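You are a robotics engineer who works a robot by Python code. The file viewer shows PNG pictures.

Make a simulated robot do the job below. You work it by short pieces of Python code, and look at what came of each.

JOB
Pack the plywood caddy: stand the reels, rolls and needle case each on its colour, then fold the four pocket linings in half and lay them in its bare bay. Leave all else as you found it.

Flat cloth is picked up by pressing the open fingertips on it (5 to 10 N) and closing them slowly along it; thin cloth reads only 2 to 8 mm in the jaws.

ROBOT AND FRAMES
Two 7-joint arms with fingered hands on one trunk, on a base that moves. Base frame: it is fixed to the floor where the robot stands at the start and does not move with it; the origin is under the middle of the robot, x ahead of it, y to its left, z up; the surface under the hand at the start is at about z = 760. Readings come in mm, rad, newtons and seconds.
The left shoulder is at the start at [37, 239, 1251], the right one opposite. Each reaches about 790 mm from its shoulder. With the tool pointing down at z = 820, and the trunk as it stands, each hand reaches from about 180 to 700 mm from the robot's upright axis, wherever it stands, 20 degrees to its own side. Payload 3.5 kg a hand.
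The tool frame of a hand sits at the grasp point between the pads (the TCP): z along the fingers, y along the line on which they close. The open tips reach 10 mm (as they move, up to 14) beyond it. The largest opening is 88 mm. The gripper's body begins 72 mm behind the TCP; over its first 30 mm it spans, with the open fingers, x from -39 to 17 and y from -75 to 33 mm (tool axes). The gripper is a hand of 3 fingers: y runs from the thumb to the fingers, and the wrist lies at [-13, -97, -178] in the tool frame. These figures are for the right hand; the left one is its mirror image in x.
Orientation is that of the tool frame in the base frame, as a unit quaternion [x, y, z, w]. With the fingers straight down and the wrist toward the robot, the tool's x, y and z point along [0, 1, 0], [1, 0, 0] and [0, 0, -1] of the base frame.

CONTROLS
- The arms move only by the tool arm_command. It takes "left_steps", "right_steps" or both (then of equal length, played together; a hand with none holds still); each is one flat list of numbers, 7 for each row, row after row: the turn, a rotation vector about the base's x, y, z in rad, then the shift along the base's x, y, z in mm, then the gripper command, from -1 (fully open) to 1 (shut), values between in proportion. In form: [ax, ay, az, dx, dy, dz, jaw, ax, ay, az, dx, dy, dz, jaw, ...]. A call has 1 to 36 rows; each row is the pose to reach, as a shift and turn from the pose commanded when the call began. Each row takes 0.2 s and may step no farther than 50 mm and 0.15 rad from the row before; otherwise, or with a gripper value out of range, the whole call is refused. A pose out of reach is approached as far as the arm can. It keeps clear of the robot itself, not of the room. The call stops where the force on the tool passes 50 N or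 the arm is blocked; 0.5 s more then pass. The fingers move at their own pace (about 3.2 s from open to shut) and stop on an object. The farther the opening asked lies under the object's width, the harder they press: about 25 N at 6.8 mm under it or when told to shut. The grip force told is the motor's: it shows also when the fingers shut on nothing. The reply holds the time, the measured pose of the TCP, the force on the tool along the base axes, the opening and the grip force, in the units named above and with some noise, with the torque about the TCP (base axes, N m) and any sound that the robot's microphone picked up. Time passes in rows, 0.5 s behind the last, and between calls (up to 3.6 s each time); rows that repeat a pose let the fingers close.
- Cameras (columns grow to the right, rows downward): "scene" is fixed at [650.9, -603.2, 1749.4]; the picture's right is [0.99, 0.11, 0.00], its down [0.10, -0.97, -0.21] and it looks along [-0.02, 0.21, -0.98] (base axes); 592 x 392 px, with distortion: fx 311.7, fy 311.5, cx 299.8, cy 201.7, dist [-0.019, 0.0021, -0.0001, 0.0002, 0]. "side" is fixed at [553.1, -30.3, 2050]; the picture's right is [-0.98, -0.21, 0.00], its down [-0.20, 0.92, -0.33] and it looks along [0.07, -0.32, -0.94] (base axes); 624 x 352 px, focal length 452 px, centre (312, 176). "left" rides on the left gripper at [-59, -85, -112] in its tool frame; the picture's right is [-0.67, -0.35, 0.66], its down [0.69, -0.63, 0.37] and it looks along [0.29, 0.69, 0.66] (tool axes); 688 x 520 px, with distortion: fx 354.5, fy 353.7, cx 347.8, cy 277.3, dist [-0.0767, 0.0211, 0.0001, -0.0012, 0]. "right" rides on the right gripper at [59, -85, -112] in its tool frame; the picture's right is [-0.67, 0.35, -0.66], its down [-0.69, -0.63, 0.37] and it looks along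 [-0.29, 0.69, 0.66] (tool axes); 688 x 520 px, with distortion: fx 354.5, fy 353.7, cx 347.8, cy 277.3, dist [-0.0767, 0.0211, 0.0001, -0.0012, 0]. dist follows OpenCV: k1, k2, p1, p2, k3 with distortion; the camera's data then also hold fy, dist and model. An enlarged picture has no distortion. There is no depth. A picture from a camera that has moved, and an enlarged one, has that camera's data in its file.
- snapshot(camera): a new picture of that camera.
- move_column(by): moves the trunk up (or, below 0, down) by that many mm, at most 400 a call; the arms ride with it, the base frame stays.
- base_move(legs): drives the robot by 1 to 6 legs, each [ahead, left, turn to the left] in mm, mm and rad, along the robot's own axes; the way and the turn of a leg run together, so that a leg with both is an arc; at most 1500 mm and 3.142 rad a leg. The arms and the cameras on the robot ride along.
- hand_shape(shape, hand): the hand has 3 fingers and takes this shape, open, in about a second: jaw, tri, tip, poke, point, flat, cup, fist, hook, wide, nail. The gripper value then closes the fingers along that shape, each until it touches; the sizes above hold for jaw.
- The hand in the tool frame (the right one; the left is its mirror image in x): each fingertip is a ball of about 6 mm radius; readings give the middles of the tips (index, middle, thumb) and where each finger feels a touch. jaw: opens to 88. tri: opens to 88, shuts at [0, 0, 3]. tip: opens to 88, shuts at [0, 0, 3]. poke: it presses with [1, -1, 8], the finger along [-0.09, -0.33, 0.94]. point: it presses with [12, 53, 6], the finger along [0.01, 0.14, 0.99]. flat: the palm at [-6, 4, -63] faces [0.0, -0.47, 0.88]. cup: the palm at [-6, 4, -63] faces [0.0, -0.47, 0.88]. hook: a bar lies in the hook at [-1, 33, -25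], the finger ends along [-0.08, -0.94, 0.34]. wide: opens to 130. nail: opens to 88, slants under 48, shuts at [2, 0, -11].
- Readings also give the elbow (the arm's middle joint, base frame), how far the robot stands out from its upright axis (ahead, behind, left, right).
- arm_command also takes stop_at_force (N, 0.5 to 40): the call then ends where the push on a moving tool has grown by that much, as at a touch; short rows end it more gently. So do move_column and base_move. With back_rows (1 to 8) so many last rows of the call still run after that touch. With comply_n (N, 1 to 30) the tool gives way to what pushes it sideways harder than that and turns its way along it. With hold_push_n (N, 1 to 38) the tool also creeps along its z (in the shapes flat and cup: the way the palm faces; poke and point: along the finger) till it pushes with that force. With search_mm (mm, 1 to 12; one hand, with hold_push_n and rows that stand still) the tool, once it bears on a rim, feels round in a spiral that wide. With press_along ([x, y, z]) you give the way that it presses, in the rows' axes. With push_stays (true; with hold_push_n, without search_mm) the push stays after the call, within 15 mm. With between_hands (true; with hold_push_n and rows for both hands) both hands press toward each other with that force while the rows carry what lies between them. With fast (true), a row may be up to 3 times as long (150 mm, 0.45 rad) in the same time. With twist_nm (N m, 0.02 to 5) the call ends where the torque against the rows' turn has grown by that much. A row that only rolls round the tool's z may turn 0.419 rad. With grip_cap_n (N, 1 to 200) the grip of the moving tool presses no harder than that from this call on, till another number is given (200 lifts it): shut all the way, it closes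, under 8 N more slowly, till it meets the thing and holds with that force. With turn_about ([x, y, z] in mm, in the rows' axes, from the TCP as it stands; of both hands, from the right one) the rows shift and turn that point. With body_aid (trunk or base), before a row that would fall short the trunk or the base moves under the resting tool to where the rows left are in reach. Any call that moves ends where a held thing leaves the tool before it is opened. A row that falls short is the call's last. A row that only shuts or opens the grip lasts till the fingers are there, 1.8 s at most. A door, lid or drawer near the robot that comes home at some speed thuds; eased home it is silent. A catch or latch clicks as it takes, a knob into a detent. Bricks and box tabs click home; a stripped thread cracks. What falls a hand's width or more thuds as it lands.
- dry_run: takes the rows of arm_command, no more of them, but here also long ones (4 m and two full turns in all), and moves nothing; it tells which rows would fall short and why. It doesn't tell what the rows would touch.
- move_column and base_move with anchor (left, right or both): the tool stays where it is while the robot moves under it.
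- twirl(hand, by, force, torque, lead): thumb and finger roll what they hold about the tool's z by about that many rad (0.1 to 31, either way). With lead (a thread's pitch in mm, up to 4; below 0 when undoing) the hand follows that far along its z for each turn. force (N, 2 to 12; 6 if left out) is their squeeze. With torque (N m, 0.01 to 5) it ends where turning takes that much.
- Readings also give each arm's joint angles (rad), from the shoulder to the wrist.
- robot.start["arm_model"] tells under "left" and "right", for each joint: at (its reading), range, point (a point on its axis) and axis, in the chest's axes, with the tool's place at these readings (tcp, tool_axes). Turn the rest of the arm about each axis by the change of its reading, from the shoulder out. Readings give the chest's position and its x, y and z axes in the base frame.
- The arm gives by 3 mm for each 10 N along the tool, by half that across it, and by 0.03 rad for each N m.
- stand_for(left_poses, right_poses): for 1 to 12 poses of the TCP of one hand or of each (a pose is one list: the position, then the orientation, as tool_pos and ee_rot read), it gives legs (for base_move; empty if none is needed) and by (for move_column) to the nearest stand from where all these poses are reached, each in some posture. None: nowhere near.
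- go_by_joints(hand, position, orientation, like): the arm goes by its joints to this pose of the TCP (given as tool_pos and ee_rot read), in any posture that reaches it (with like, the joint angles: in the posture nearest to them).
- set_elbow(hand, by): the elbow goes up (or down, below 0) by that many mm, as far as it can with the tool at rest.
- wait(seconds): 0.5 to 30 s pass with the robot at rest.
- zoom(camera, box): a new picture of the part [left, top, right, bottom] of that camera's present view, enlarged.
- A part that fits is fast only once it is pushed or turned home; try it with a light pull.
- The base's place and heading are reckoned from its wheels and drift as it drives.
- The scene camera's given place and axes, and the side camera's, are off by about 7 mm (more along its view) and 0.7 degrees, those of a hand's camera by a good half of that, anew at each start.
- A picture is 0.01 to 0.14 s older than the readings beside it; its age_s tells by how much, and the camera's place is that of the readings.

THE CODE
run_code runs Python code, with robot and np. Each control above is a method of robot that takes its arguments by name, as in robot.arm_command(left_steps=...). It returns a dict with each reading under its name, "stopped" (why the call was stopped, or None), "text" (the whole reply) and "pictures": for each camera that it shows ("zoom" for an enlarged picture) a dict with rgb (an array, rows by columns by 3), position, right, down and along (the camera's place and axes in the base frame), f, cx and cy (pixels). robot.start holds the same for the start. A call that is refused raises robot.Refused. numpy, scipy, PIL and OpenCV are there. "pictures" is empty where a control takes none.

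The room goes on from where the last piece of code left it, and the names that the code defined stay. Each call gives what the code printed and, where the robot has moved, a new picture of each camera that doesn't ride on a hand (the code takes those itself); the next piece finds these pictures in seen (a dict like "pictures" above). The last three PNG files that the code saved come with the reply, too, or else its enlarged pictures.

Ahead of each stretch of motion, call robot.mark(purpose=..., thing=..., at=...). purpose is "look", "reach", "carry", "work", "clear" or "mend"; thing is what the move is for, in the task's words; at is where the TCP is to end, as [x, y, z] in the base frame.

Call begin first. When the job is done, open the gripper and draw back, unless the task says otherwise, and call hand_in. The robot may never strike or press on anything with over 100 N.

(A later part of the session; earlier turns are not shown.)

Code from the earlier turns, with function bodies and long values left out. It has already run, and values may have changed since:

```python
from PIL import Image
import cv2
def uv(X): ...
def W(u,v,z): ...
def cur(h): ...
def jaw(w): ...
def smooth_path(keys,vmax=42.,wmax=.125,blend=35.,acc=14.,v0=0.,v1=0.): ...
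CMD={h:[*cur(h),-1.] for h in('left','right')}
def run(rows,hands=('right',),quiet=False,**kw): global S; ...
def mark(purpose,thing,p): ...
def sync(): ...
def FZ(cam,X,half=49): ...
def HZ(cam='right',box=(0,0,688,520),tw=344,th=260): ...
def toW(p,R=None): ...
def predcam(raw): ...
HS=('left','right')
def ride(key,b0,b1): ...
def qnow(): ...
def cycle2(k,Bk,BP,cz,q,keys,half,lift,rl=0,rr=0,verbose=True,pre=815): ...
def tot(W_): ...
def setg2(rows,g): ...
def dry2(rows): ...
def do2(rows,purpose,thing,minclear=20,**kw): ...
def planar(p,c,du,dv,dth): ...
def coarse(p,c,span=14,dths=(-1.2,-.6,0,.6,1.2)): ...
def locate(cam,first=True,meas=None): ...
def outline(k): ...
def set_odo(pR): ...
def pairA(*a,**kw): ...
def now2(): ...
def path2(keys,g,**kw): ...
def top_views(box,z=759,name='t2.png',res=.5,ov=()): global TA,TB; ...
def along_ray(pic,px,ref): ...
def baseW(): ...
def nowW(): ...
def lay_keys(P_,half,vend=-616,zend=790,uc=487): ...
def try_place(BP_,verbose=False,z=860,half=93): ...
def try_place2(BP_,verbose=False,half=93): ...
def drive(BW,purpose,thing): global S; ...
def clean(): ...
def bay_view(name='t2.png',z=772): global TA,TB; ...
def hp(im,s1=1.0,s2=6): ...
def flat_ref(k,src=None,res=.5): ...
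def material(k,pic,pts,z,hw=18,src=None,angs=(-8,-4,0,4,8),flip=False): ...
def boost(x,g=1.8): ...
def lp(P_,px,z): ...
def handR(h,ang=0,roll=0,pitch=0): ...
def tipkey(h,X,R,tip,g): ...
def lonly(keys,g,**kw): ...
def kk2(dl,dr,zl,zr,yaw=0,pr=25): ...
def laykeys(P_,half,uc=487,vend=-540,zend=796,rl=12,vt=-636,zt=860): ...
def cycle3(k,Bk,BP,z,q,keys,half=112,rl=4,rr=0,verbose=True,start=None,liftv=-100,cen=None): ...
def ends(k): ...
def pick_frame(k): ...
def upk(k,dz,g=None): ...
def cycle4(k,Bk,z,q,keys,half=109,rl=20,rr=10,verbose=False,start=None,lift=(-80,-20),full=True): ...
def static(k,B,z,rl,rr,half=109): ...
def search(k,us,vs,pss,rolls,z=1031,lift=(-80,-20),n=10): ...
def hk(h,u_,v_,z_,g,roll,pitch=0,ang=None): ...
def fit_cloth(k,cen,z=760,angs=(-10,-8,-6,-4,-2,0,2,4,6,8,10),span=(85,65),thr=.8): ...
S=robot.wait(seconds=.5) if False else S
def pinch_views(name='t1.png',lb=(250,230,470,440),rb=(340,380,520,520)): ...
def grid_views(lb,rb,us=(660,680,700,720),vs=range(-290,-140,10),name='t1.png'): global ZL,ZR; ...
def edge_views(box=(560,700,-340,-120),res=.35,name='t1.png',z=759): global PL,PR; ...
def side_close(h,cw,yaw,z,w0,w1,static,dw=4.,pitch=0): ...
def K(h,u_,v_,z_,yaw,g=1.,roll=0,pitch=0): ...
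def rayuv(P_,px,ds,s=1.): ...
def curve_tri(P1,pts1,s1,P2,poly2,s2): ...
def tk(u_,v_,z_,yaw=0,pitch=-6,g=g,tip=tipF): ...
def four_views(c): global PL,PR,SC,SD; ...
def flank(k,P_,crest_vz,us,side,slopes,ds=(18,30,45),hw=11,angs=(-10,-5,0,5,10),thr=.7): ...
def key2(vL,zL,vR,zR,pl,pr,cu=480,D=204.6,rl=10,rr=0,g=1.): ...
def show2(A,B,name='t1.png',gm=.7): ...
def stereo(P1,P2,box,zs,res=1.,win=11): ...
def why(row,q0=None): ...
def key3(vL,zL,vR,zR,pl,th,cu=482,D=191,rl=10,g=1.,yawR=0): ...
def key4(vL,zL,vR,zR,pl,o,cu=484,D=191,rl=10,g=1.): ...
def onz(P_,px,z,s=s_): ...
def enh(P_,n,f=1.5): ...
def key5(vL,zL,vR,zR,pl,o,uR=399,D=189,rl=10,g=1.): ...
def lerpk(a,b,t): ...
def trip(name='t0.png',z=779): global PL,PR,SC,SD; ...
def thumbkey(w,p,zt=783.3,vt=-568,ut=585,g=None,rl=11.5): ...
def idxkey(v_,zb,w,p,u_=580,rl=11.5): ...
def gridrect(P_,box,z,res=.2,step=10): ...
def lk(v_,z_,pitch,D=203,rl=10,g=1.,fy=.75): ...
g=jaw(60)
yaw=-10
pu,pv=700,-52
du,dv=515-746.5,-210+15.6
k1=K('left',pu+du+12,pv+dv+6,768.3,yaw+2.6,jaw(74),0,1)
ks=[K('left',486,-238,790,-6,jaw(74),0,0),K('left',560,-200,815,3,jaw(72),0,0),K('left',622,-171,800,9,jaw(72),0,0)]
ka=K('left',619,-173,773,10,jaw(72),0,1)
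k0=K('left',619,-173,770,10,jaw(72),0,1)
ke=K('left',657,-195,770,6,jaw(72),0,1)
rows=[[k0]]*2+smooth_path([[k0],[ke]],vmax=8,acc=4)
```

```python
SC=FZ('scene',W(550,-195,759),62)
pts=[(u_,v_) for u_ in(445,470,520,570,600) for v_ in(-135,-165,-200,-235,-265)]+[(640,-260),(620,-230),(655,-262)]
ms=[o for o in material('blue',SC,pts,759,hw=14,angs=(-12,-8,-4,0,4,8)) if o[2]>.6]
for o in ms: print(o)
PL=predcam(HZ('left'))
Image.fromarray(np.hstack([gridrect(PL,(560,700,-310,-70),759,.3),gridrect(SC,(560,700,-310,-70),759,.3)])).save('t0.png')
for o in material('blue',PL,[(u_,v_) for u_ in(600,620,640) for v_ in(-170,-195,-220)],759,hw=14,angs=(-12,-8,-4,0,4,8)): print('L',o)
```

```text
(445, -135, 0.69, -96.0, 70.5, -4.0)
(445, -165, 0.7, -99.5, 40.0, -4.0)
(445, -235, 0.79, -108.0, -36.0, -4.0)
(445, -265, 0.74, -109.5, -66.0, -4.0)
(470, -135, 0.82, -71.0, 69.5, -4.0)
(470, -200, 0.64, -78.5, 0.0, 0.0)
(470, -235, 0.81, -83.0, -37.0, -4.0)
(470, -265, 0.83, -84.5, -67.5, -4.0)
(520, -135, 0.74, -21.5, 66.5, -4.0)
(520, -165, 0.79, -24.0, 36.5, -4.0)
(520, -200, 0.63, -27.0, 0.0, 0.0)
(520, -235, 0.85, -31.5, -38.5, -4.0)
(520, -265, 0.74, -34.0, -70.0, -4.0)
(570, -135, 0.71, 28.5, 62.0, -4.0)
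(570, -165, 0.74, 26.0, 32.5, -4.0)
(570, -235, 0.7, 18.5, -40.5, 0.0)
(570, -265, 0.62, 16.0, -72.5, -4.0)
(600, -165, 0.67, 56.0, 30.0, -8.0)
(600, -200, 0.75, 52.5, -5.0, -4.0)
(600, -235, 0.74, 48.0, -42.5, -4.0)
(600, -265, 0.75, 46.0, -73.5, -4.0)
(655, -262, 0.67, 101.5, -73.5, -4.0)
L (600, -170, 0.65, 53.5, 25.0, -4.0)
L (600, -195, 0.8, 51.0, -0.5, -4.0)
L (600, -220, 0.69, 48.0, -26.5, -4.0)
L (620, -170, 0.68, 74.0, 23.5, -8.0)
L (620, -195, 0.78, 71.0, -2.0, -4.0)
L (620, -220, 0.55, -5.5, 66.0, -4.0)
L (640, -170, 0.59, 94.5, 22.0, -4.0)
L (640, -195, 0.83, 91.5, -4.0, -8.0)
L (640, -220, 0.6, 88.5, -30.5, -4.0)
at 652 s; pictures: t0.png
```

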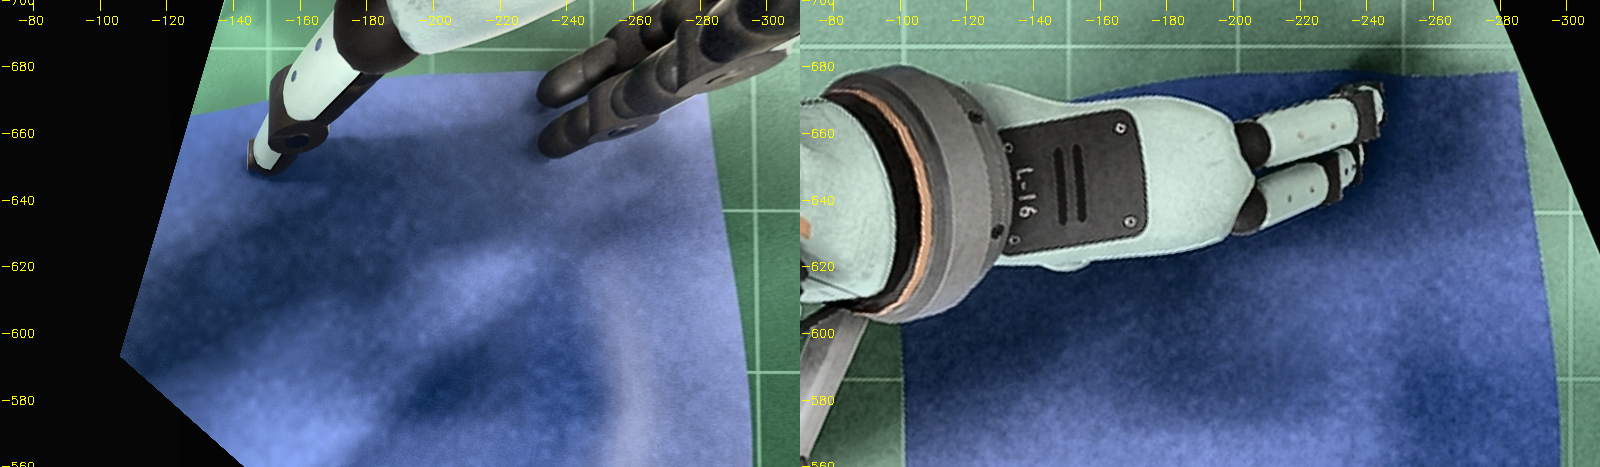

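```python
sync();L0,R0=now2();g=jaw(72)
cL=(648.5,-190.7);cR=(453,-202);yL,yR=5,4
ksR=[K('right',392,-512,880,-8,jaw(25),4,8),K('right',425,-400,888,-2,g,2,5),K('right',451,-235,822,yR,g,0,0),K('right',cR[0],cR[1],792,yR,g,0,-1),K('right',cR[0],cR[1],773,yR,g,0,-1)]
rr=smooth_path([[R0]]+[[k] for k in ksR],blend=22,v1=2)
kl=[upk(L0,5),upk(L0,9),K('left',cL[0]+3,cL[1]-1,779,yL,g,0,1),K('left',cL[0],cL[1],776,yL,g,0,1),K('left',cL[0],cL[1],773,yL,g,0,1)]
n=len(rr);rows=[[kl[max(0,i-(n-5))] if i>=n-5 else (L0[0],L0[1],g),rr[i][0]] for i in range(n)]
r=do2(rows,'reach','blue pocket lining',minclear=15)
PL=predcam(HZ('left'));PR=predcam(HZ('right'))
print(uv(toW(cur('left')[0])),uv(toW(cur('right')[0])))
for o in material('blue',PL,[(u_,v_) for u_ in(615,635) for v_ in(-172,-191,-210)],759,hw=14,angs=(-12,-8,-4,0,4,8)): print('L',o)
for o in material('blue',PR,[(u_,v_) for u_ in(447,460) for v_ in(-185,-202,-220,-270)],759,hw=12,angs=(-12,-8,-4,0,4,8)): print('R',o)
Image.fromarray(np.hstack([gridrect(PL,(560,700,-310,-70),759,.3),gridrect(PR,(400,540,-320,-80),759,.3)])).save('t0.png')
```

```text
reach    n12 cl 33 self 102 mg 0.26 er 0.0 sg 0.63 v 0.10 L [0.45, 1.23, -0.07, 1.75, 1.88, -1.29, -0.09] [504. 137. 922.] R [1.53, -0.14, -0.89, 0.96, 2.04, -1.74, -0.61] [ 204. -416.  923.]
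t=655.7 stopped=None
 left tcp(uvz) [ 650.9 -205.9  770.8] cmd [ 649.1 -205.9  774.1] F(uvz) [-0.4 -0.4  0.5] gap 72.1 grip 0.0 elbow [501.8 137.1 923. ] q [0.445, 1.237, -0.063, 1.749, 1.89, -1.292, -0.099] tips [[-4.6, 42.5, 2.9], [9.7, 41.6, 3.8], [0.3, -42.2, 2.3]]
 right tcp(uvz) [ 453.  -212.8  773.3] cmd [ 453.3 -211.6  774.1] F(uvz) [0.4 0.8 0.9] gap 69.6 grip 0.0 elbow [ 206.6 -434.2  950. ] q [1.642, -0.066, -1.091, 0.986, 2.204, -1.569, -0.675] tips [[5.2, 41.3, 2.9], [-9.3, 41.5, 3.1], [-0.6, -42.0, 1.8]]
  >> left joints allow a turn about the tool's z of: [1.745, -1.92]
  >> right joints allow a turn about the tool's z of: [2.094, -0.175]
[ 650.3 -190.7  769.7] [ 452.7 -203.2  772.2]
L (615, -172, 0.73, 68.0, 22.0, -4.0)
L (615, -191, 0.75, 66.0, 2.0, -4.0)
L (615, -210, 0.62, -2.0, 42.5, -4.0)
L (635, -172, 0.82, 88.5, 20.5, -4.0)
L (635, -191, 0.87, 86.5, 0.5, -4.0)
L (635, -210, 0.65, 85.0, -19.5, -4.0)
R (447, -185, 0.55, -20.0, 84.0, -12.0)
R (447, -202, 0.57, -13.0, 33.5, 8.0)
R (447, -220, 0.71, -119.5, -80.5, -8.0)
R (447, -270, 0.61, 109.5, 103.5, -4.0)
R (460, -185, 0.67, -123.0, -48.5, 4.0)
R (460, -202, 0.57, -24.0, 82.5, -12.0)
R (460, -220, 0.53, 120.0, -43.0, 4.0)
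R (460, -270, 0.58, -10.5, -90.0, 8.0)
at 656 s; pictures: scene, side, t0.png
```

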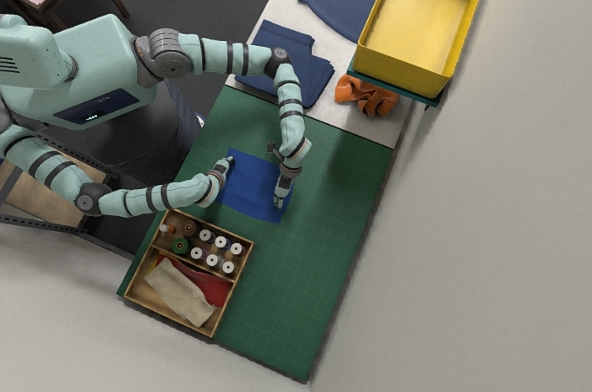

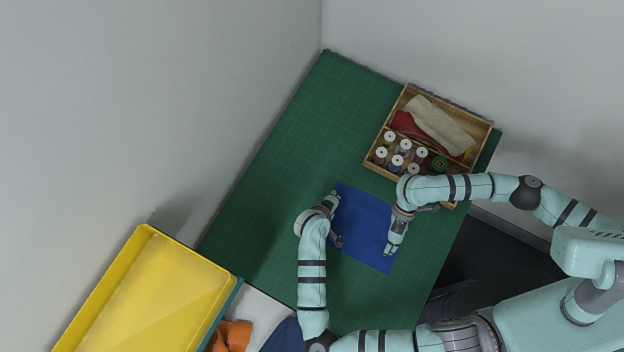

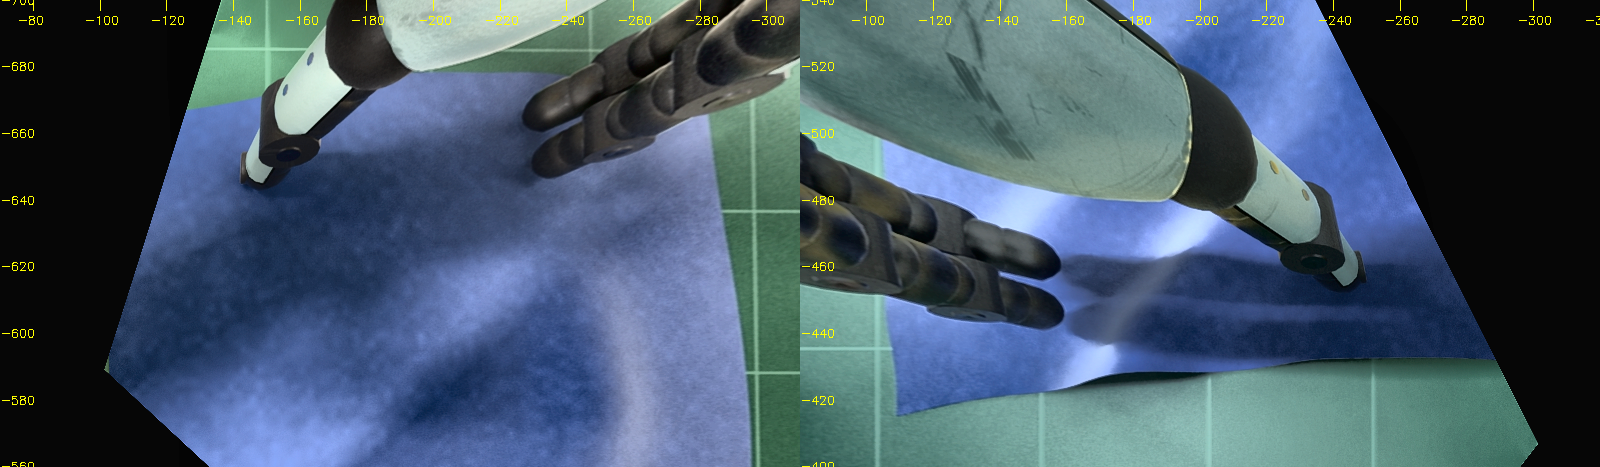

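```python
cL=(649,-190.7);cR=(453,-202.5)
a=side_close('left',cL,yL,770,72,38,-1,dw=3.5,pitch=1);b=side_close('right',cR,yR,770,72,38,-1,dw=3.5,pitch=-1)
first=[K('left',*cL,770,yL,jaw(72),0,1),K('right',*cR,770,yR,jaw(72),0,-1)]
rows=[first]*4+[[x[0],y[0]] for x,y in zip(a,b)]
mark('work','blue pocket lining',rows[-1][1][0])
r=run(rows,HS,hold_push_n=9,press_along=[0,0,-1])
print(uv(toW(cur('left')[0])),uv(toW(cur('right')[0])))
top_views((400,710,-330,-70),759,'t2.png',.45)
PL=predcam(HZ('left'));PR=predcam(HZ('right'))
Image.fromarray(cv2.resize(PL['rgb'],(1200,int(1200*520/688)))).save('t0.png');Image.fromarray(cv2.resize(PR['rgb'],(1200,int(1200*520/688)))).save('t1.png')
```

```text
t=659.0 stopped=None
 left tcp(uvz) [ 651.6 -221.8  770.1] cmd [ 651.6 -221.8  770.1] F(uvz) [-1.7  5.8 11.4] gap 36.4 grip 6.0 elbow [508.2 122.3 919. ] q [0.524, 1.213, -0.124, 1.716, 1.868, -1.309, -0.079] tips [[-4.9, 20.6, 2.7], [8.7, 21.8, 2.7], [0.1, -26.8, 2.1]]
 right tcp(uvz) [ 453.2 -229.7  768.4] cmd [ 453.2 -229.7  768.4] F(uvz) [0.3 0.7 3.5] gap 31.8 grip 6.1 elbow [ 204.2 -440.   947. ] q [1.628, -0.049, -1.082, 0.965, 2.211, -1.593, -0.707] tips [[2.9, 16.0, 1.6], [-9.3, 21.2, 2.2], [0.7, -13.1, 1.3]]
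  >> left joints allow a turn about the tool's z of: [1.745, -1.92]
  >> right joints allow a turn about the tool's z of: [2.269, -0.175]
[ 651.5 -206.5  769. ] [ 453.4 -220.1  767.3]
at 660 s; pictures: scene, side, t2.png, t0.png, t1.png
```

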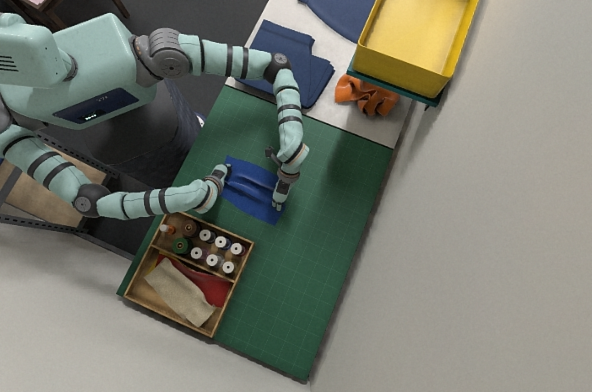

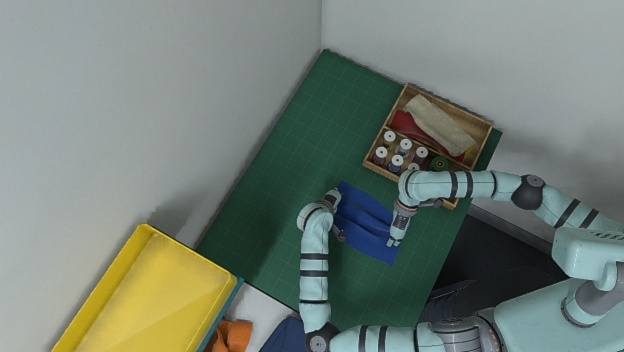

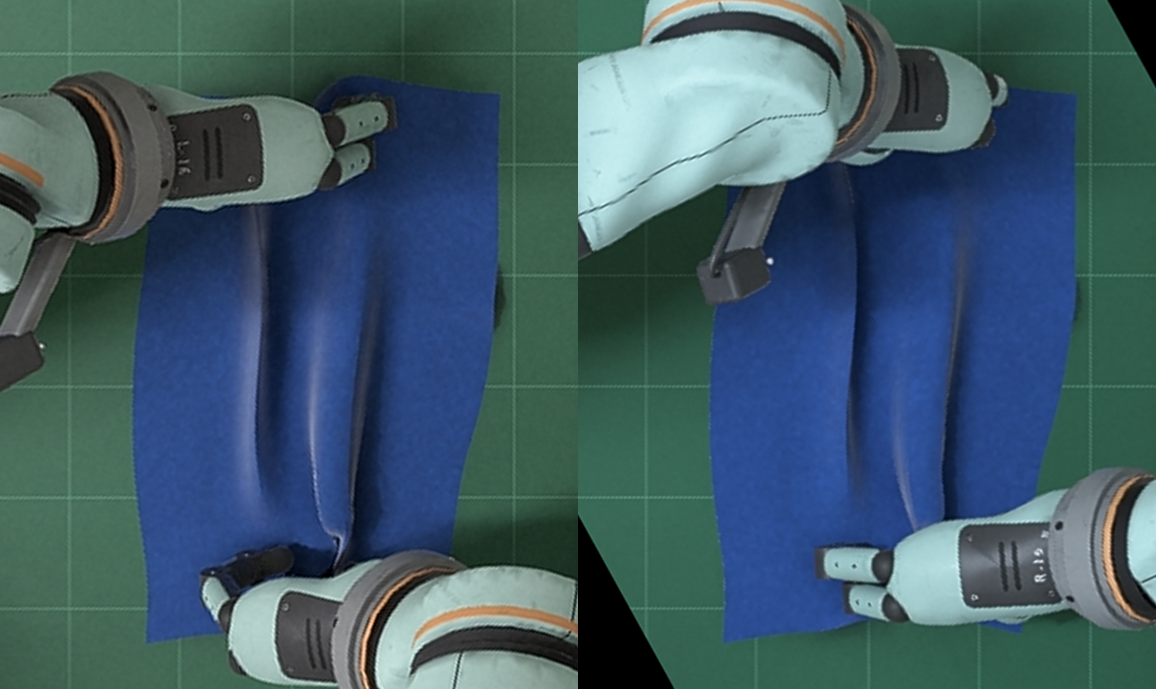

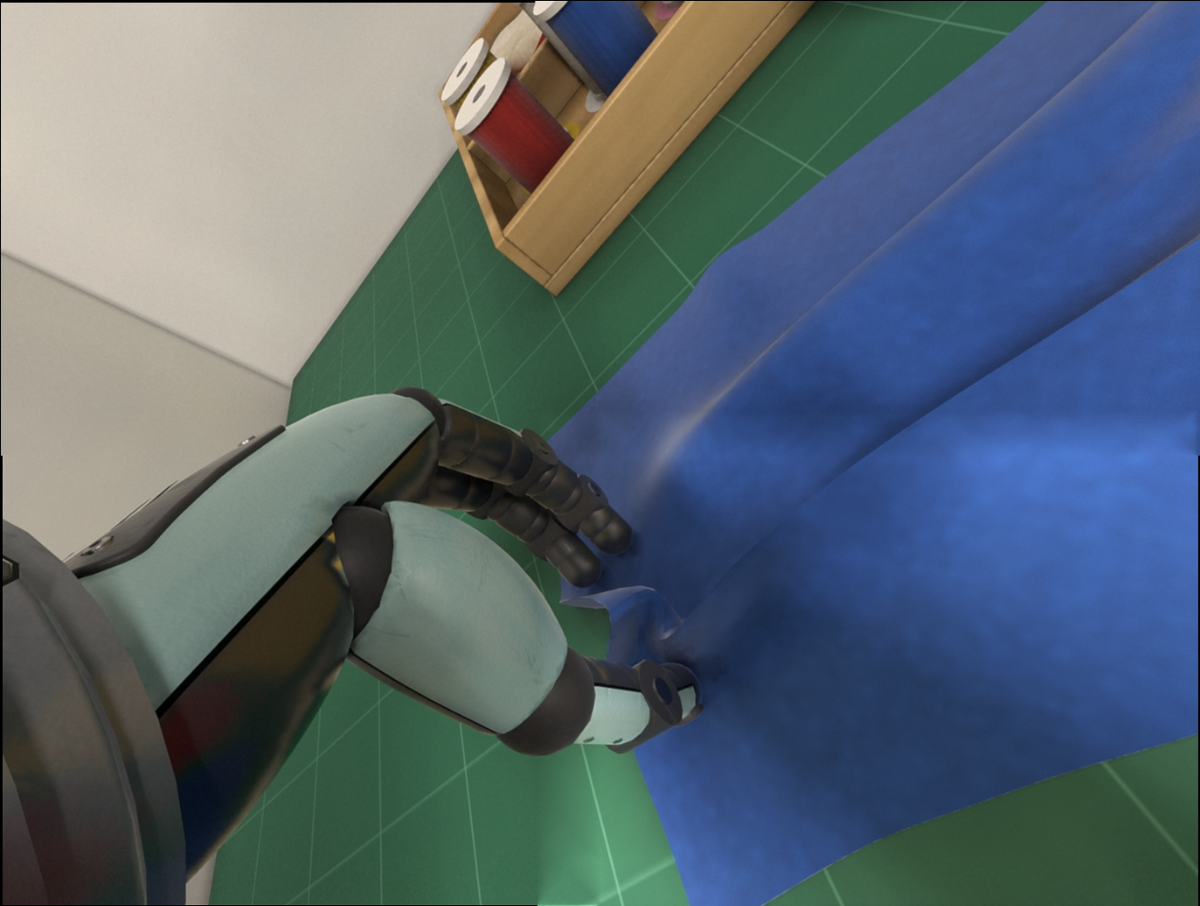

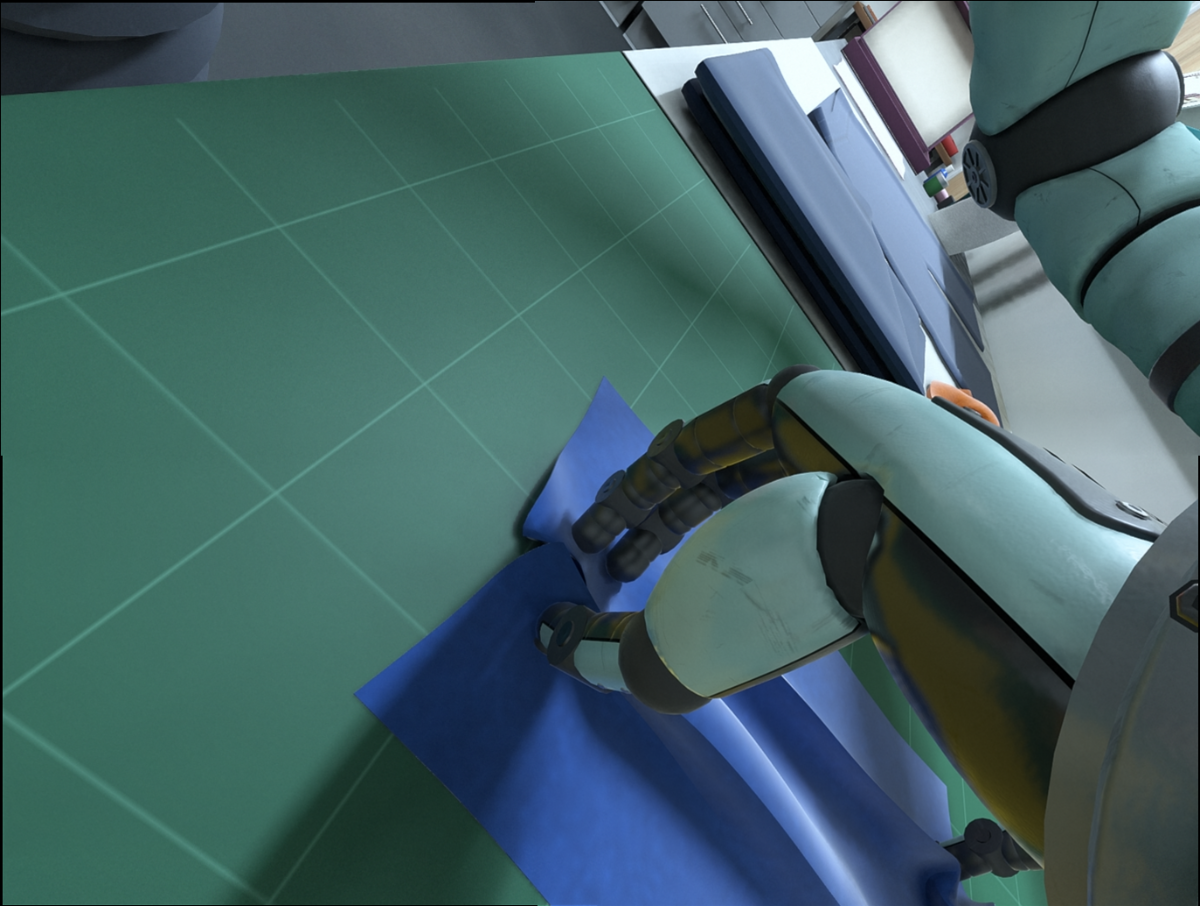

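```python
ZL=predcam(robot.zoom(camera='left',box=[290,260,470,440])['pictures']['zoom']);enh(ZL,'t0.png')
ZR=predcam(robot.zoom(camera='right',box=[250,250,450,430])['pictures']['zoom']);enh(ZR,'t1.png')
SC=FZ('scene',W(550,-195,759),62)
Image.fromarray(np.hstack([gridrect(P_,(400,700,-310,-100),759,.33) for P_ in (SC,PL,PR)])).save('t2.png')
print(S['text'])
```

```text
clock: 659.0
left_tool_pos: [561.1, -398.7, 770.1]
left_ee_rot: [0.993, -0.118, -0.003, 0.005]
left_wrist_force: [0.0, 6.1, 11.4]
left_wrist_torque: [0.47, -0.1, 0.02]
left_finger_gap: 36.4
left_grasp_force: 6.0
left_shape: jaw
left_fingertips: [[-4.9, 20.6, 2.7], [8.7, 21.8, 2.7], [0.1, -26.8, 2.1]]
left_joint angles: [0.524, 1.213, -0.124, 1.716, 1.868, -1.309, -0.079]
left_elbow: [522.0, -28.0, 919.0]
right_tool_pos: [368.7, -349.6, 768.4]
right_ee_rot: [0.124, 0.992, 0.006, 0.0]
right_wrist_force: [0.5, 0.6, 3.5]
right_wrist_torque: [0.19, 0.01, 0.05]
right_finger_gap: 31.8
right_grasp_force: 6.1
right_shape: jaw
right_fingertips: [[2.9, 16.0, 1.6], [-9.3, 21.2, 2.2], [0.7, -13.1, 1.3]]
right_joint angles: [1.628, -0.049, -1.082, 0.965, 2.211, -1.593, -0.707]
right_elbow: [70.0, -480.0, 947.0]
left joints allow a turn about the tool's z of: [1.745, -1.92]
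right joints allow a turn about the tool's z of: [2.269, -0.175]
trunk travel left (down, up): [-120.0, 335.0]
robot x, y, heading: [-17.6, -96.7, -1.072]
stands out: [590.0, 260.0, 580.0, 310.0]
chest position: [9.5, -149.1, 1032.3]
chest axes: [[0.4566, -0.8403, -0.2922], [0.8786, 0.4776, -0.0008], [0.1402, -0.2564, 0.9564]]
at 660 s; pictures: t0.png, t1.png, t2.png
```

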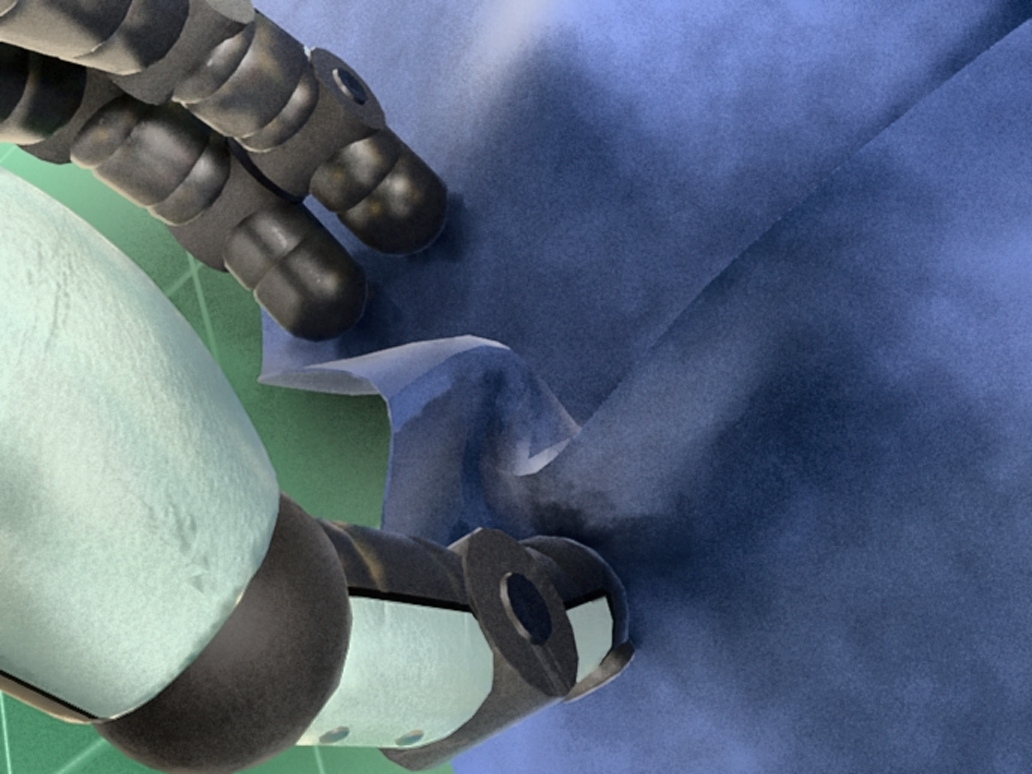

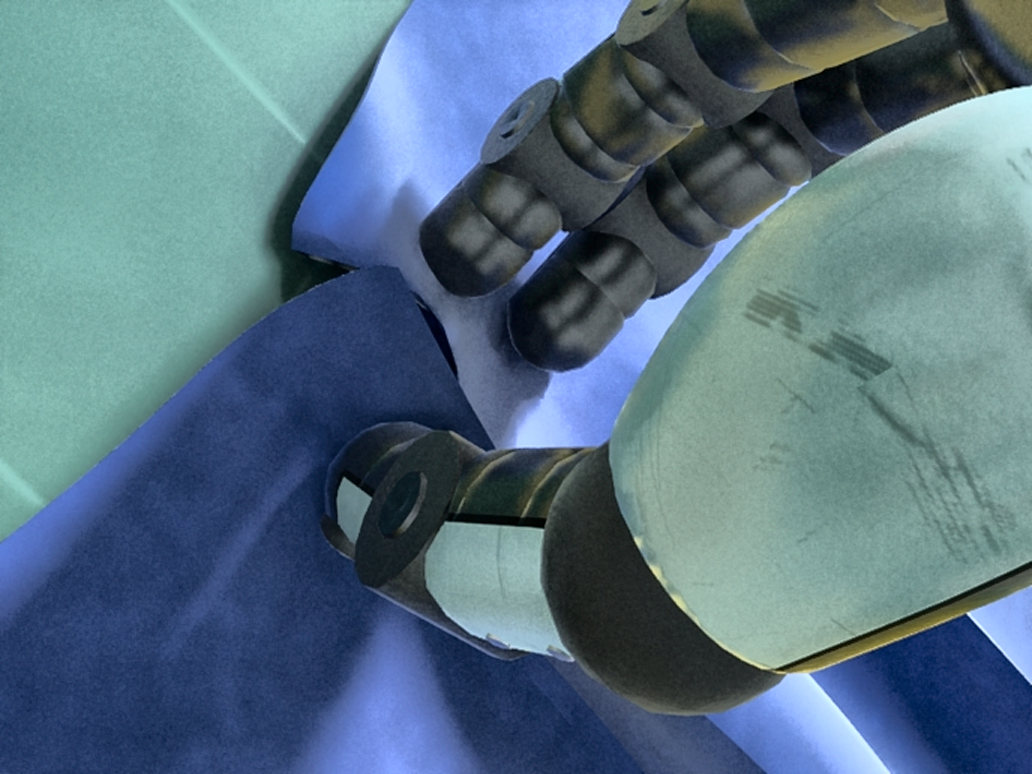

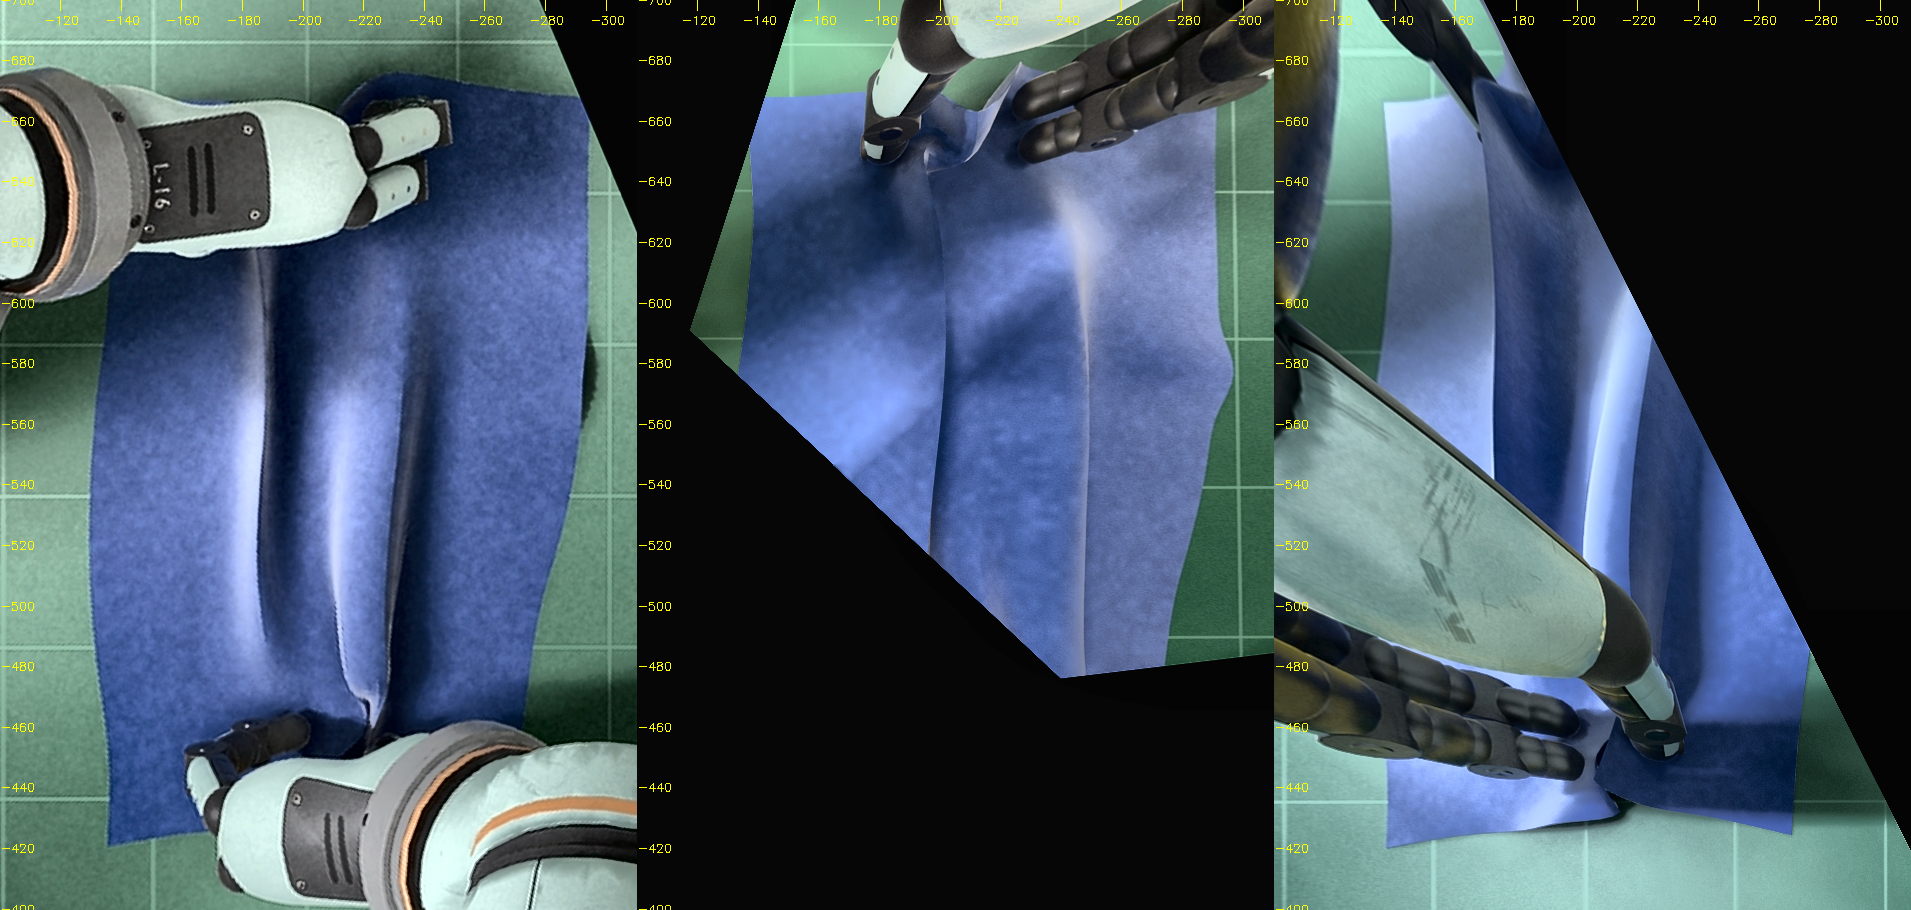

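```python
def sidekey(h,fix,yaw,z,w,static,pitch=0,roll=0):
    # fix: (u,v) of the static tips' centre; static=-1: the -v side
    a=np.radians(yaw);n=np.array([-np.sin(a),np.cos(a)]);c=np.array(fix)-static*n*(w+12)/2
    return K(h,c[0],c[1],z,yaw,jaw(w),roll,pitch)
sync();L0,R0=now2()
fR=(452,-200.5);fL=(652.5,-231)
rows=[[sidekey('right',fR,yR,z,w,1,p)] for z,w,p in((771.5,32,0),(775,38,1),(775,46,0),(772,46,-1),(769.5,46,-1))]
mark('mend','blue pocket lining',rows[-1][0][0])
r=run(rows,('right',),quiet=True)
rows=[]
for i in range(11):
    t=max(0,i-1)/9
    rows.append([sidekey('left',fL,yL,769,38+16*t,-1,1),sidekey('right',fR,yR,769.5,46+33*t,1,-1)])
r=run(rows,HS,hold_push_n=7,press_along=[0,0,-1])
def look3():
    global PL,PR,SC
    PL=predcam(HZ('left'));PR=predcam(HZ('right'));SC=FZ('scene',W(550,-200,759),62)
    Image.fromarray(np.hstack([gridrect(P_,(400,700,-320,-90),759,.36) for P_ in (SC,PL,PR)])).save('t2.png')
    ZL=predcam(robot.zoom(camera='left',box=[280,240,500,470])['pictures']['zoom']);enh(ZL,'t0.png')
    ZR=predcam(robot.zoom(camera='right',box=[220,230,470,470])['pictures']['zoom']);enh(ZR,'t1.png')
    for h in HS:
        p,R=toW(*cur(h));print(h,uv(p),[uv(p+R@np.array(t)).round(1).tolist() for t in S[h+'_fingertips']])
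look3()
```

```text
t=663.9 stopped=None
 left tcp(uvz) [ 650.5 -216.1  770.3] cmd [ 650.5 -216.1  770.3] F(uvz) [-0.9 -4.2  5.3] gap 57.4 grip 0.1 elbow [503.5 131.3 920. ] q [0.471, 1.222, -0.089, 1.744, 1.857, -1.274, -0.089] tips [[-4.6, 32.8, 2.3], [8.5, 32.8, 3.5], [-0.9, -38.0, 2.4]]
 right tcp(uvz) [ 454.6 -256.2  768.7] cmd [ 454.6 -256.2  768.7] F(uvz) [ 1.1 -2.5  6.6] gap 81.5 grip 8.7 elbow [ 198.9 -457.2  953. ] q [1.639, 0.012, -1.117, 0.967, 2.286, -1.583, -0.768] tips [[5.7, 44.9, 3.3], [-9.0, 46.0, 2.7], [-0.4, -48.0, 1.4]]
  >> right_touch: [-, -, [-0.1, -48.4, 7.9]]
  >> left joints allow a turn about the tool's z of: [1.745, -1.92]
  >> right joints allow a turn about the tool's z of: [2.443, -0.175]
left [ 650.2 -200.8  769.2] [[648.7, -234.0, 767.8], [661.8, -232.8, 766.6], [645.8, -163.2, 765.8]]
right [ 455.6 -246.6  767.6] [[446.8, -202.1, 765.6], [461.4, -200.0, 766.3], [459.3, -294.4, 764.8]]
at 664 s; pictures: scene, side, t2.png, t0.png, t1.png
```

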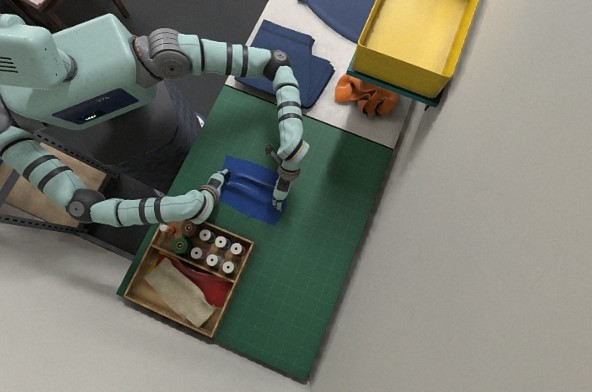

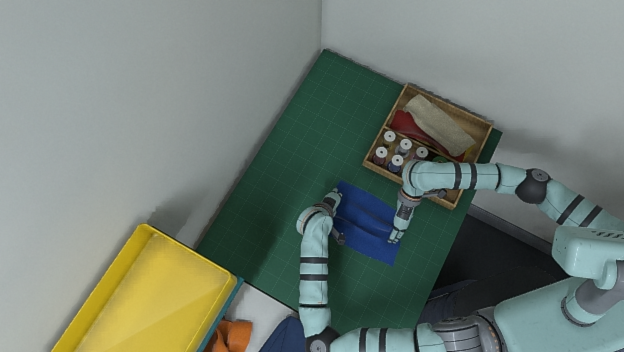

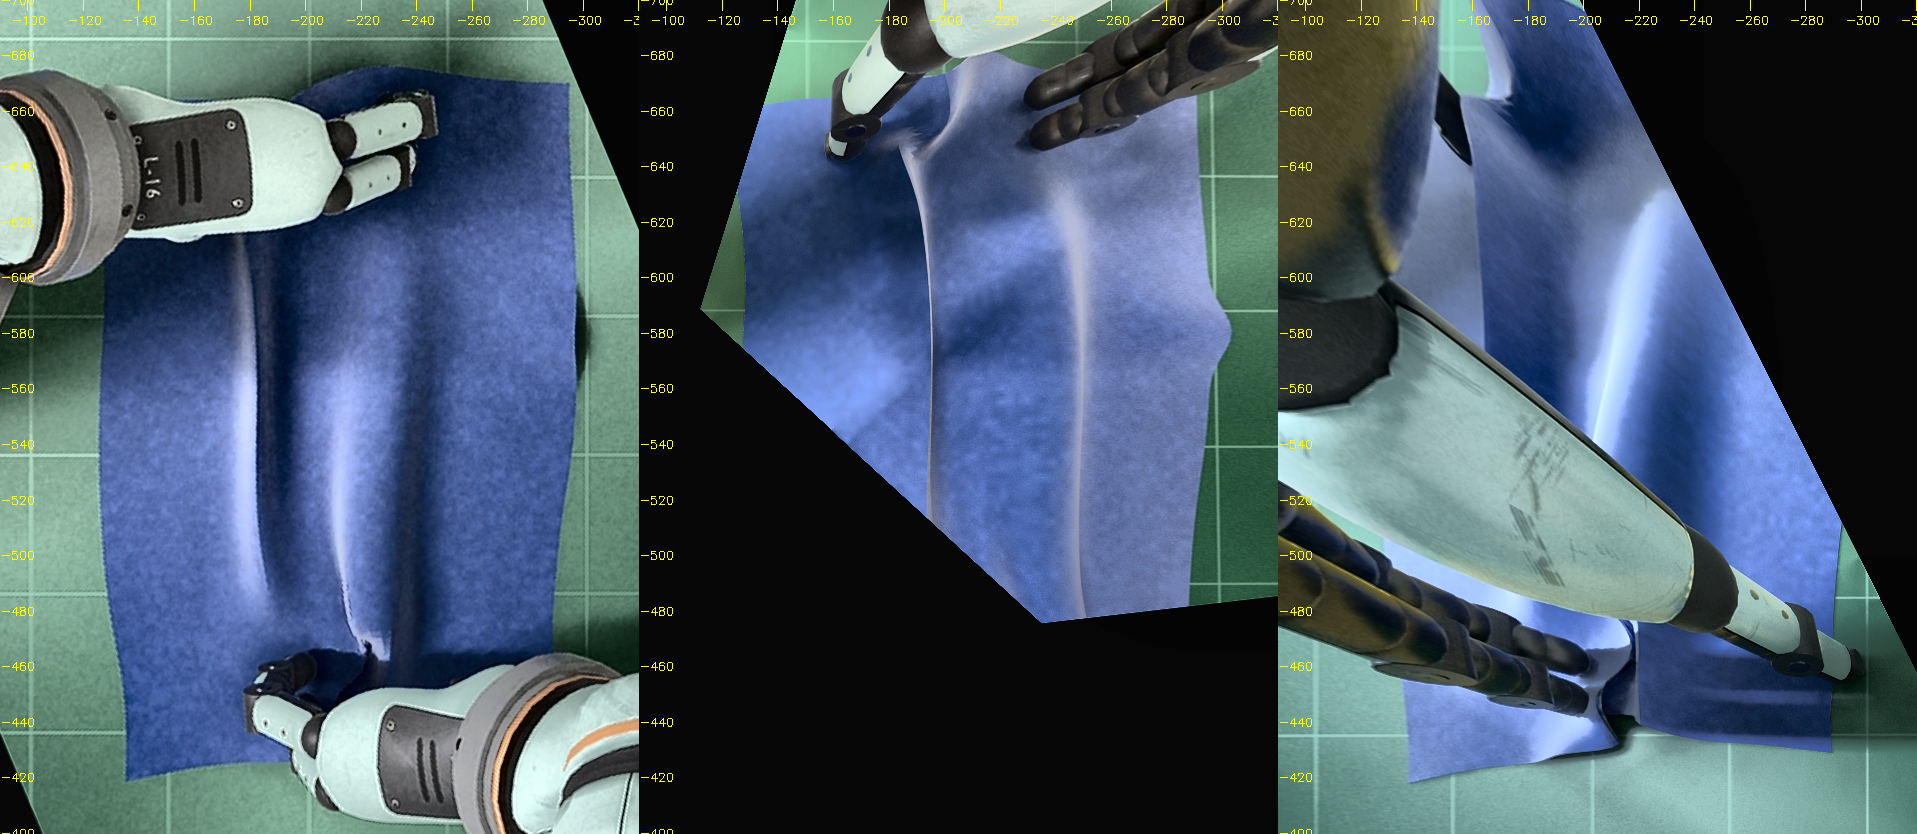

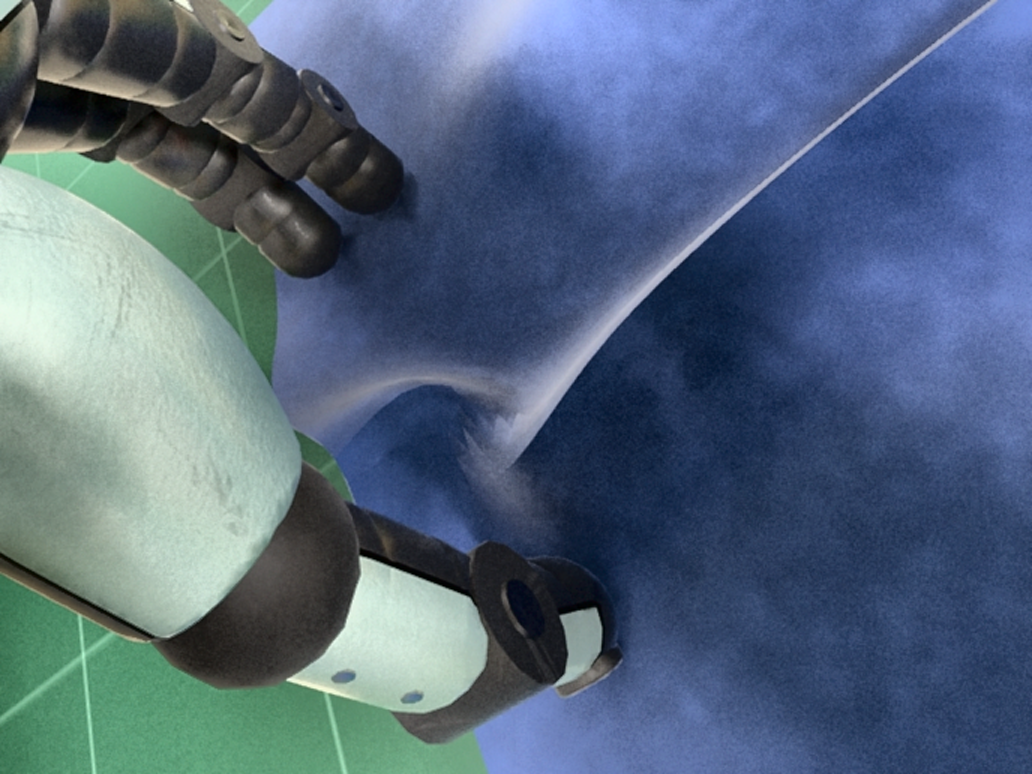

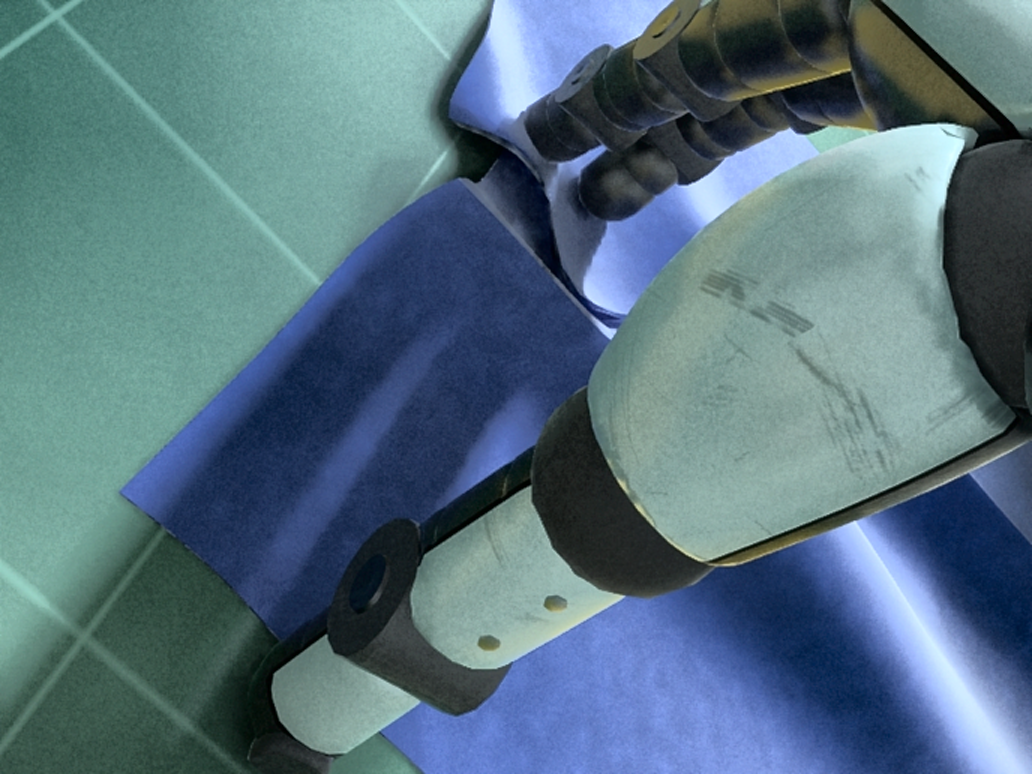

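```python
sync();R0=now2()[1]
ks=[upk(R0,12),K('right',454,-225,790,yR,jaw(72),0,-1),K('right',453,-206,786,yR,jaw(66),0,-1),K('right',453,-206,772,yR,jaw(66),0,-1)]
rows=smooth_path([[R0]]+[[k] for k in ks],vmax=12,blend=6,acc=8)
mark('mend','blue pocket lining',ks[-1][0])
r=run(rows,('right',));look3()
```

```text
t=665.8 stopped=None
 right tcp(uvz) [ 452.8 -214.7  770.9] cmd [ 453.2 -215.6  773.1] F(uvz) [0.  2.  2.6] gap 39.2 grip 0.0 elbow [ 210.  -438.3  969. ] q [1.716, -0.04, -1.223, 0.97, 2.325, -1.47, -0.747] tips [[3.0, 27.0, 4.0], [-8.7, 33.0, 2.9], [0.6, -21.7, 3.1]]
  >> right joints allow a turn about the tool's z of: [1.745, -0.175]
left [ 649.7 -199.2  769.2] [[648.3, -232.4, 767.6], [661.3, -231.1, 766.5], [646.2, -163.8, 766.6]]
right [ 452.6 -205.1  769.8] [[447.7, -178.4, 766.1], [458.9, -171.6, 767.2], [453.4, -226.8, 766.5]]
at 666 s; pictures: scene, side, t2.png, t0.png, t1.png
```

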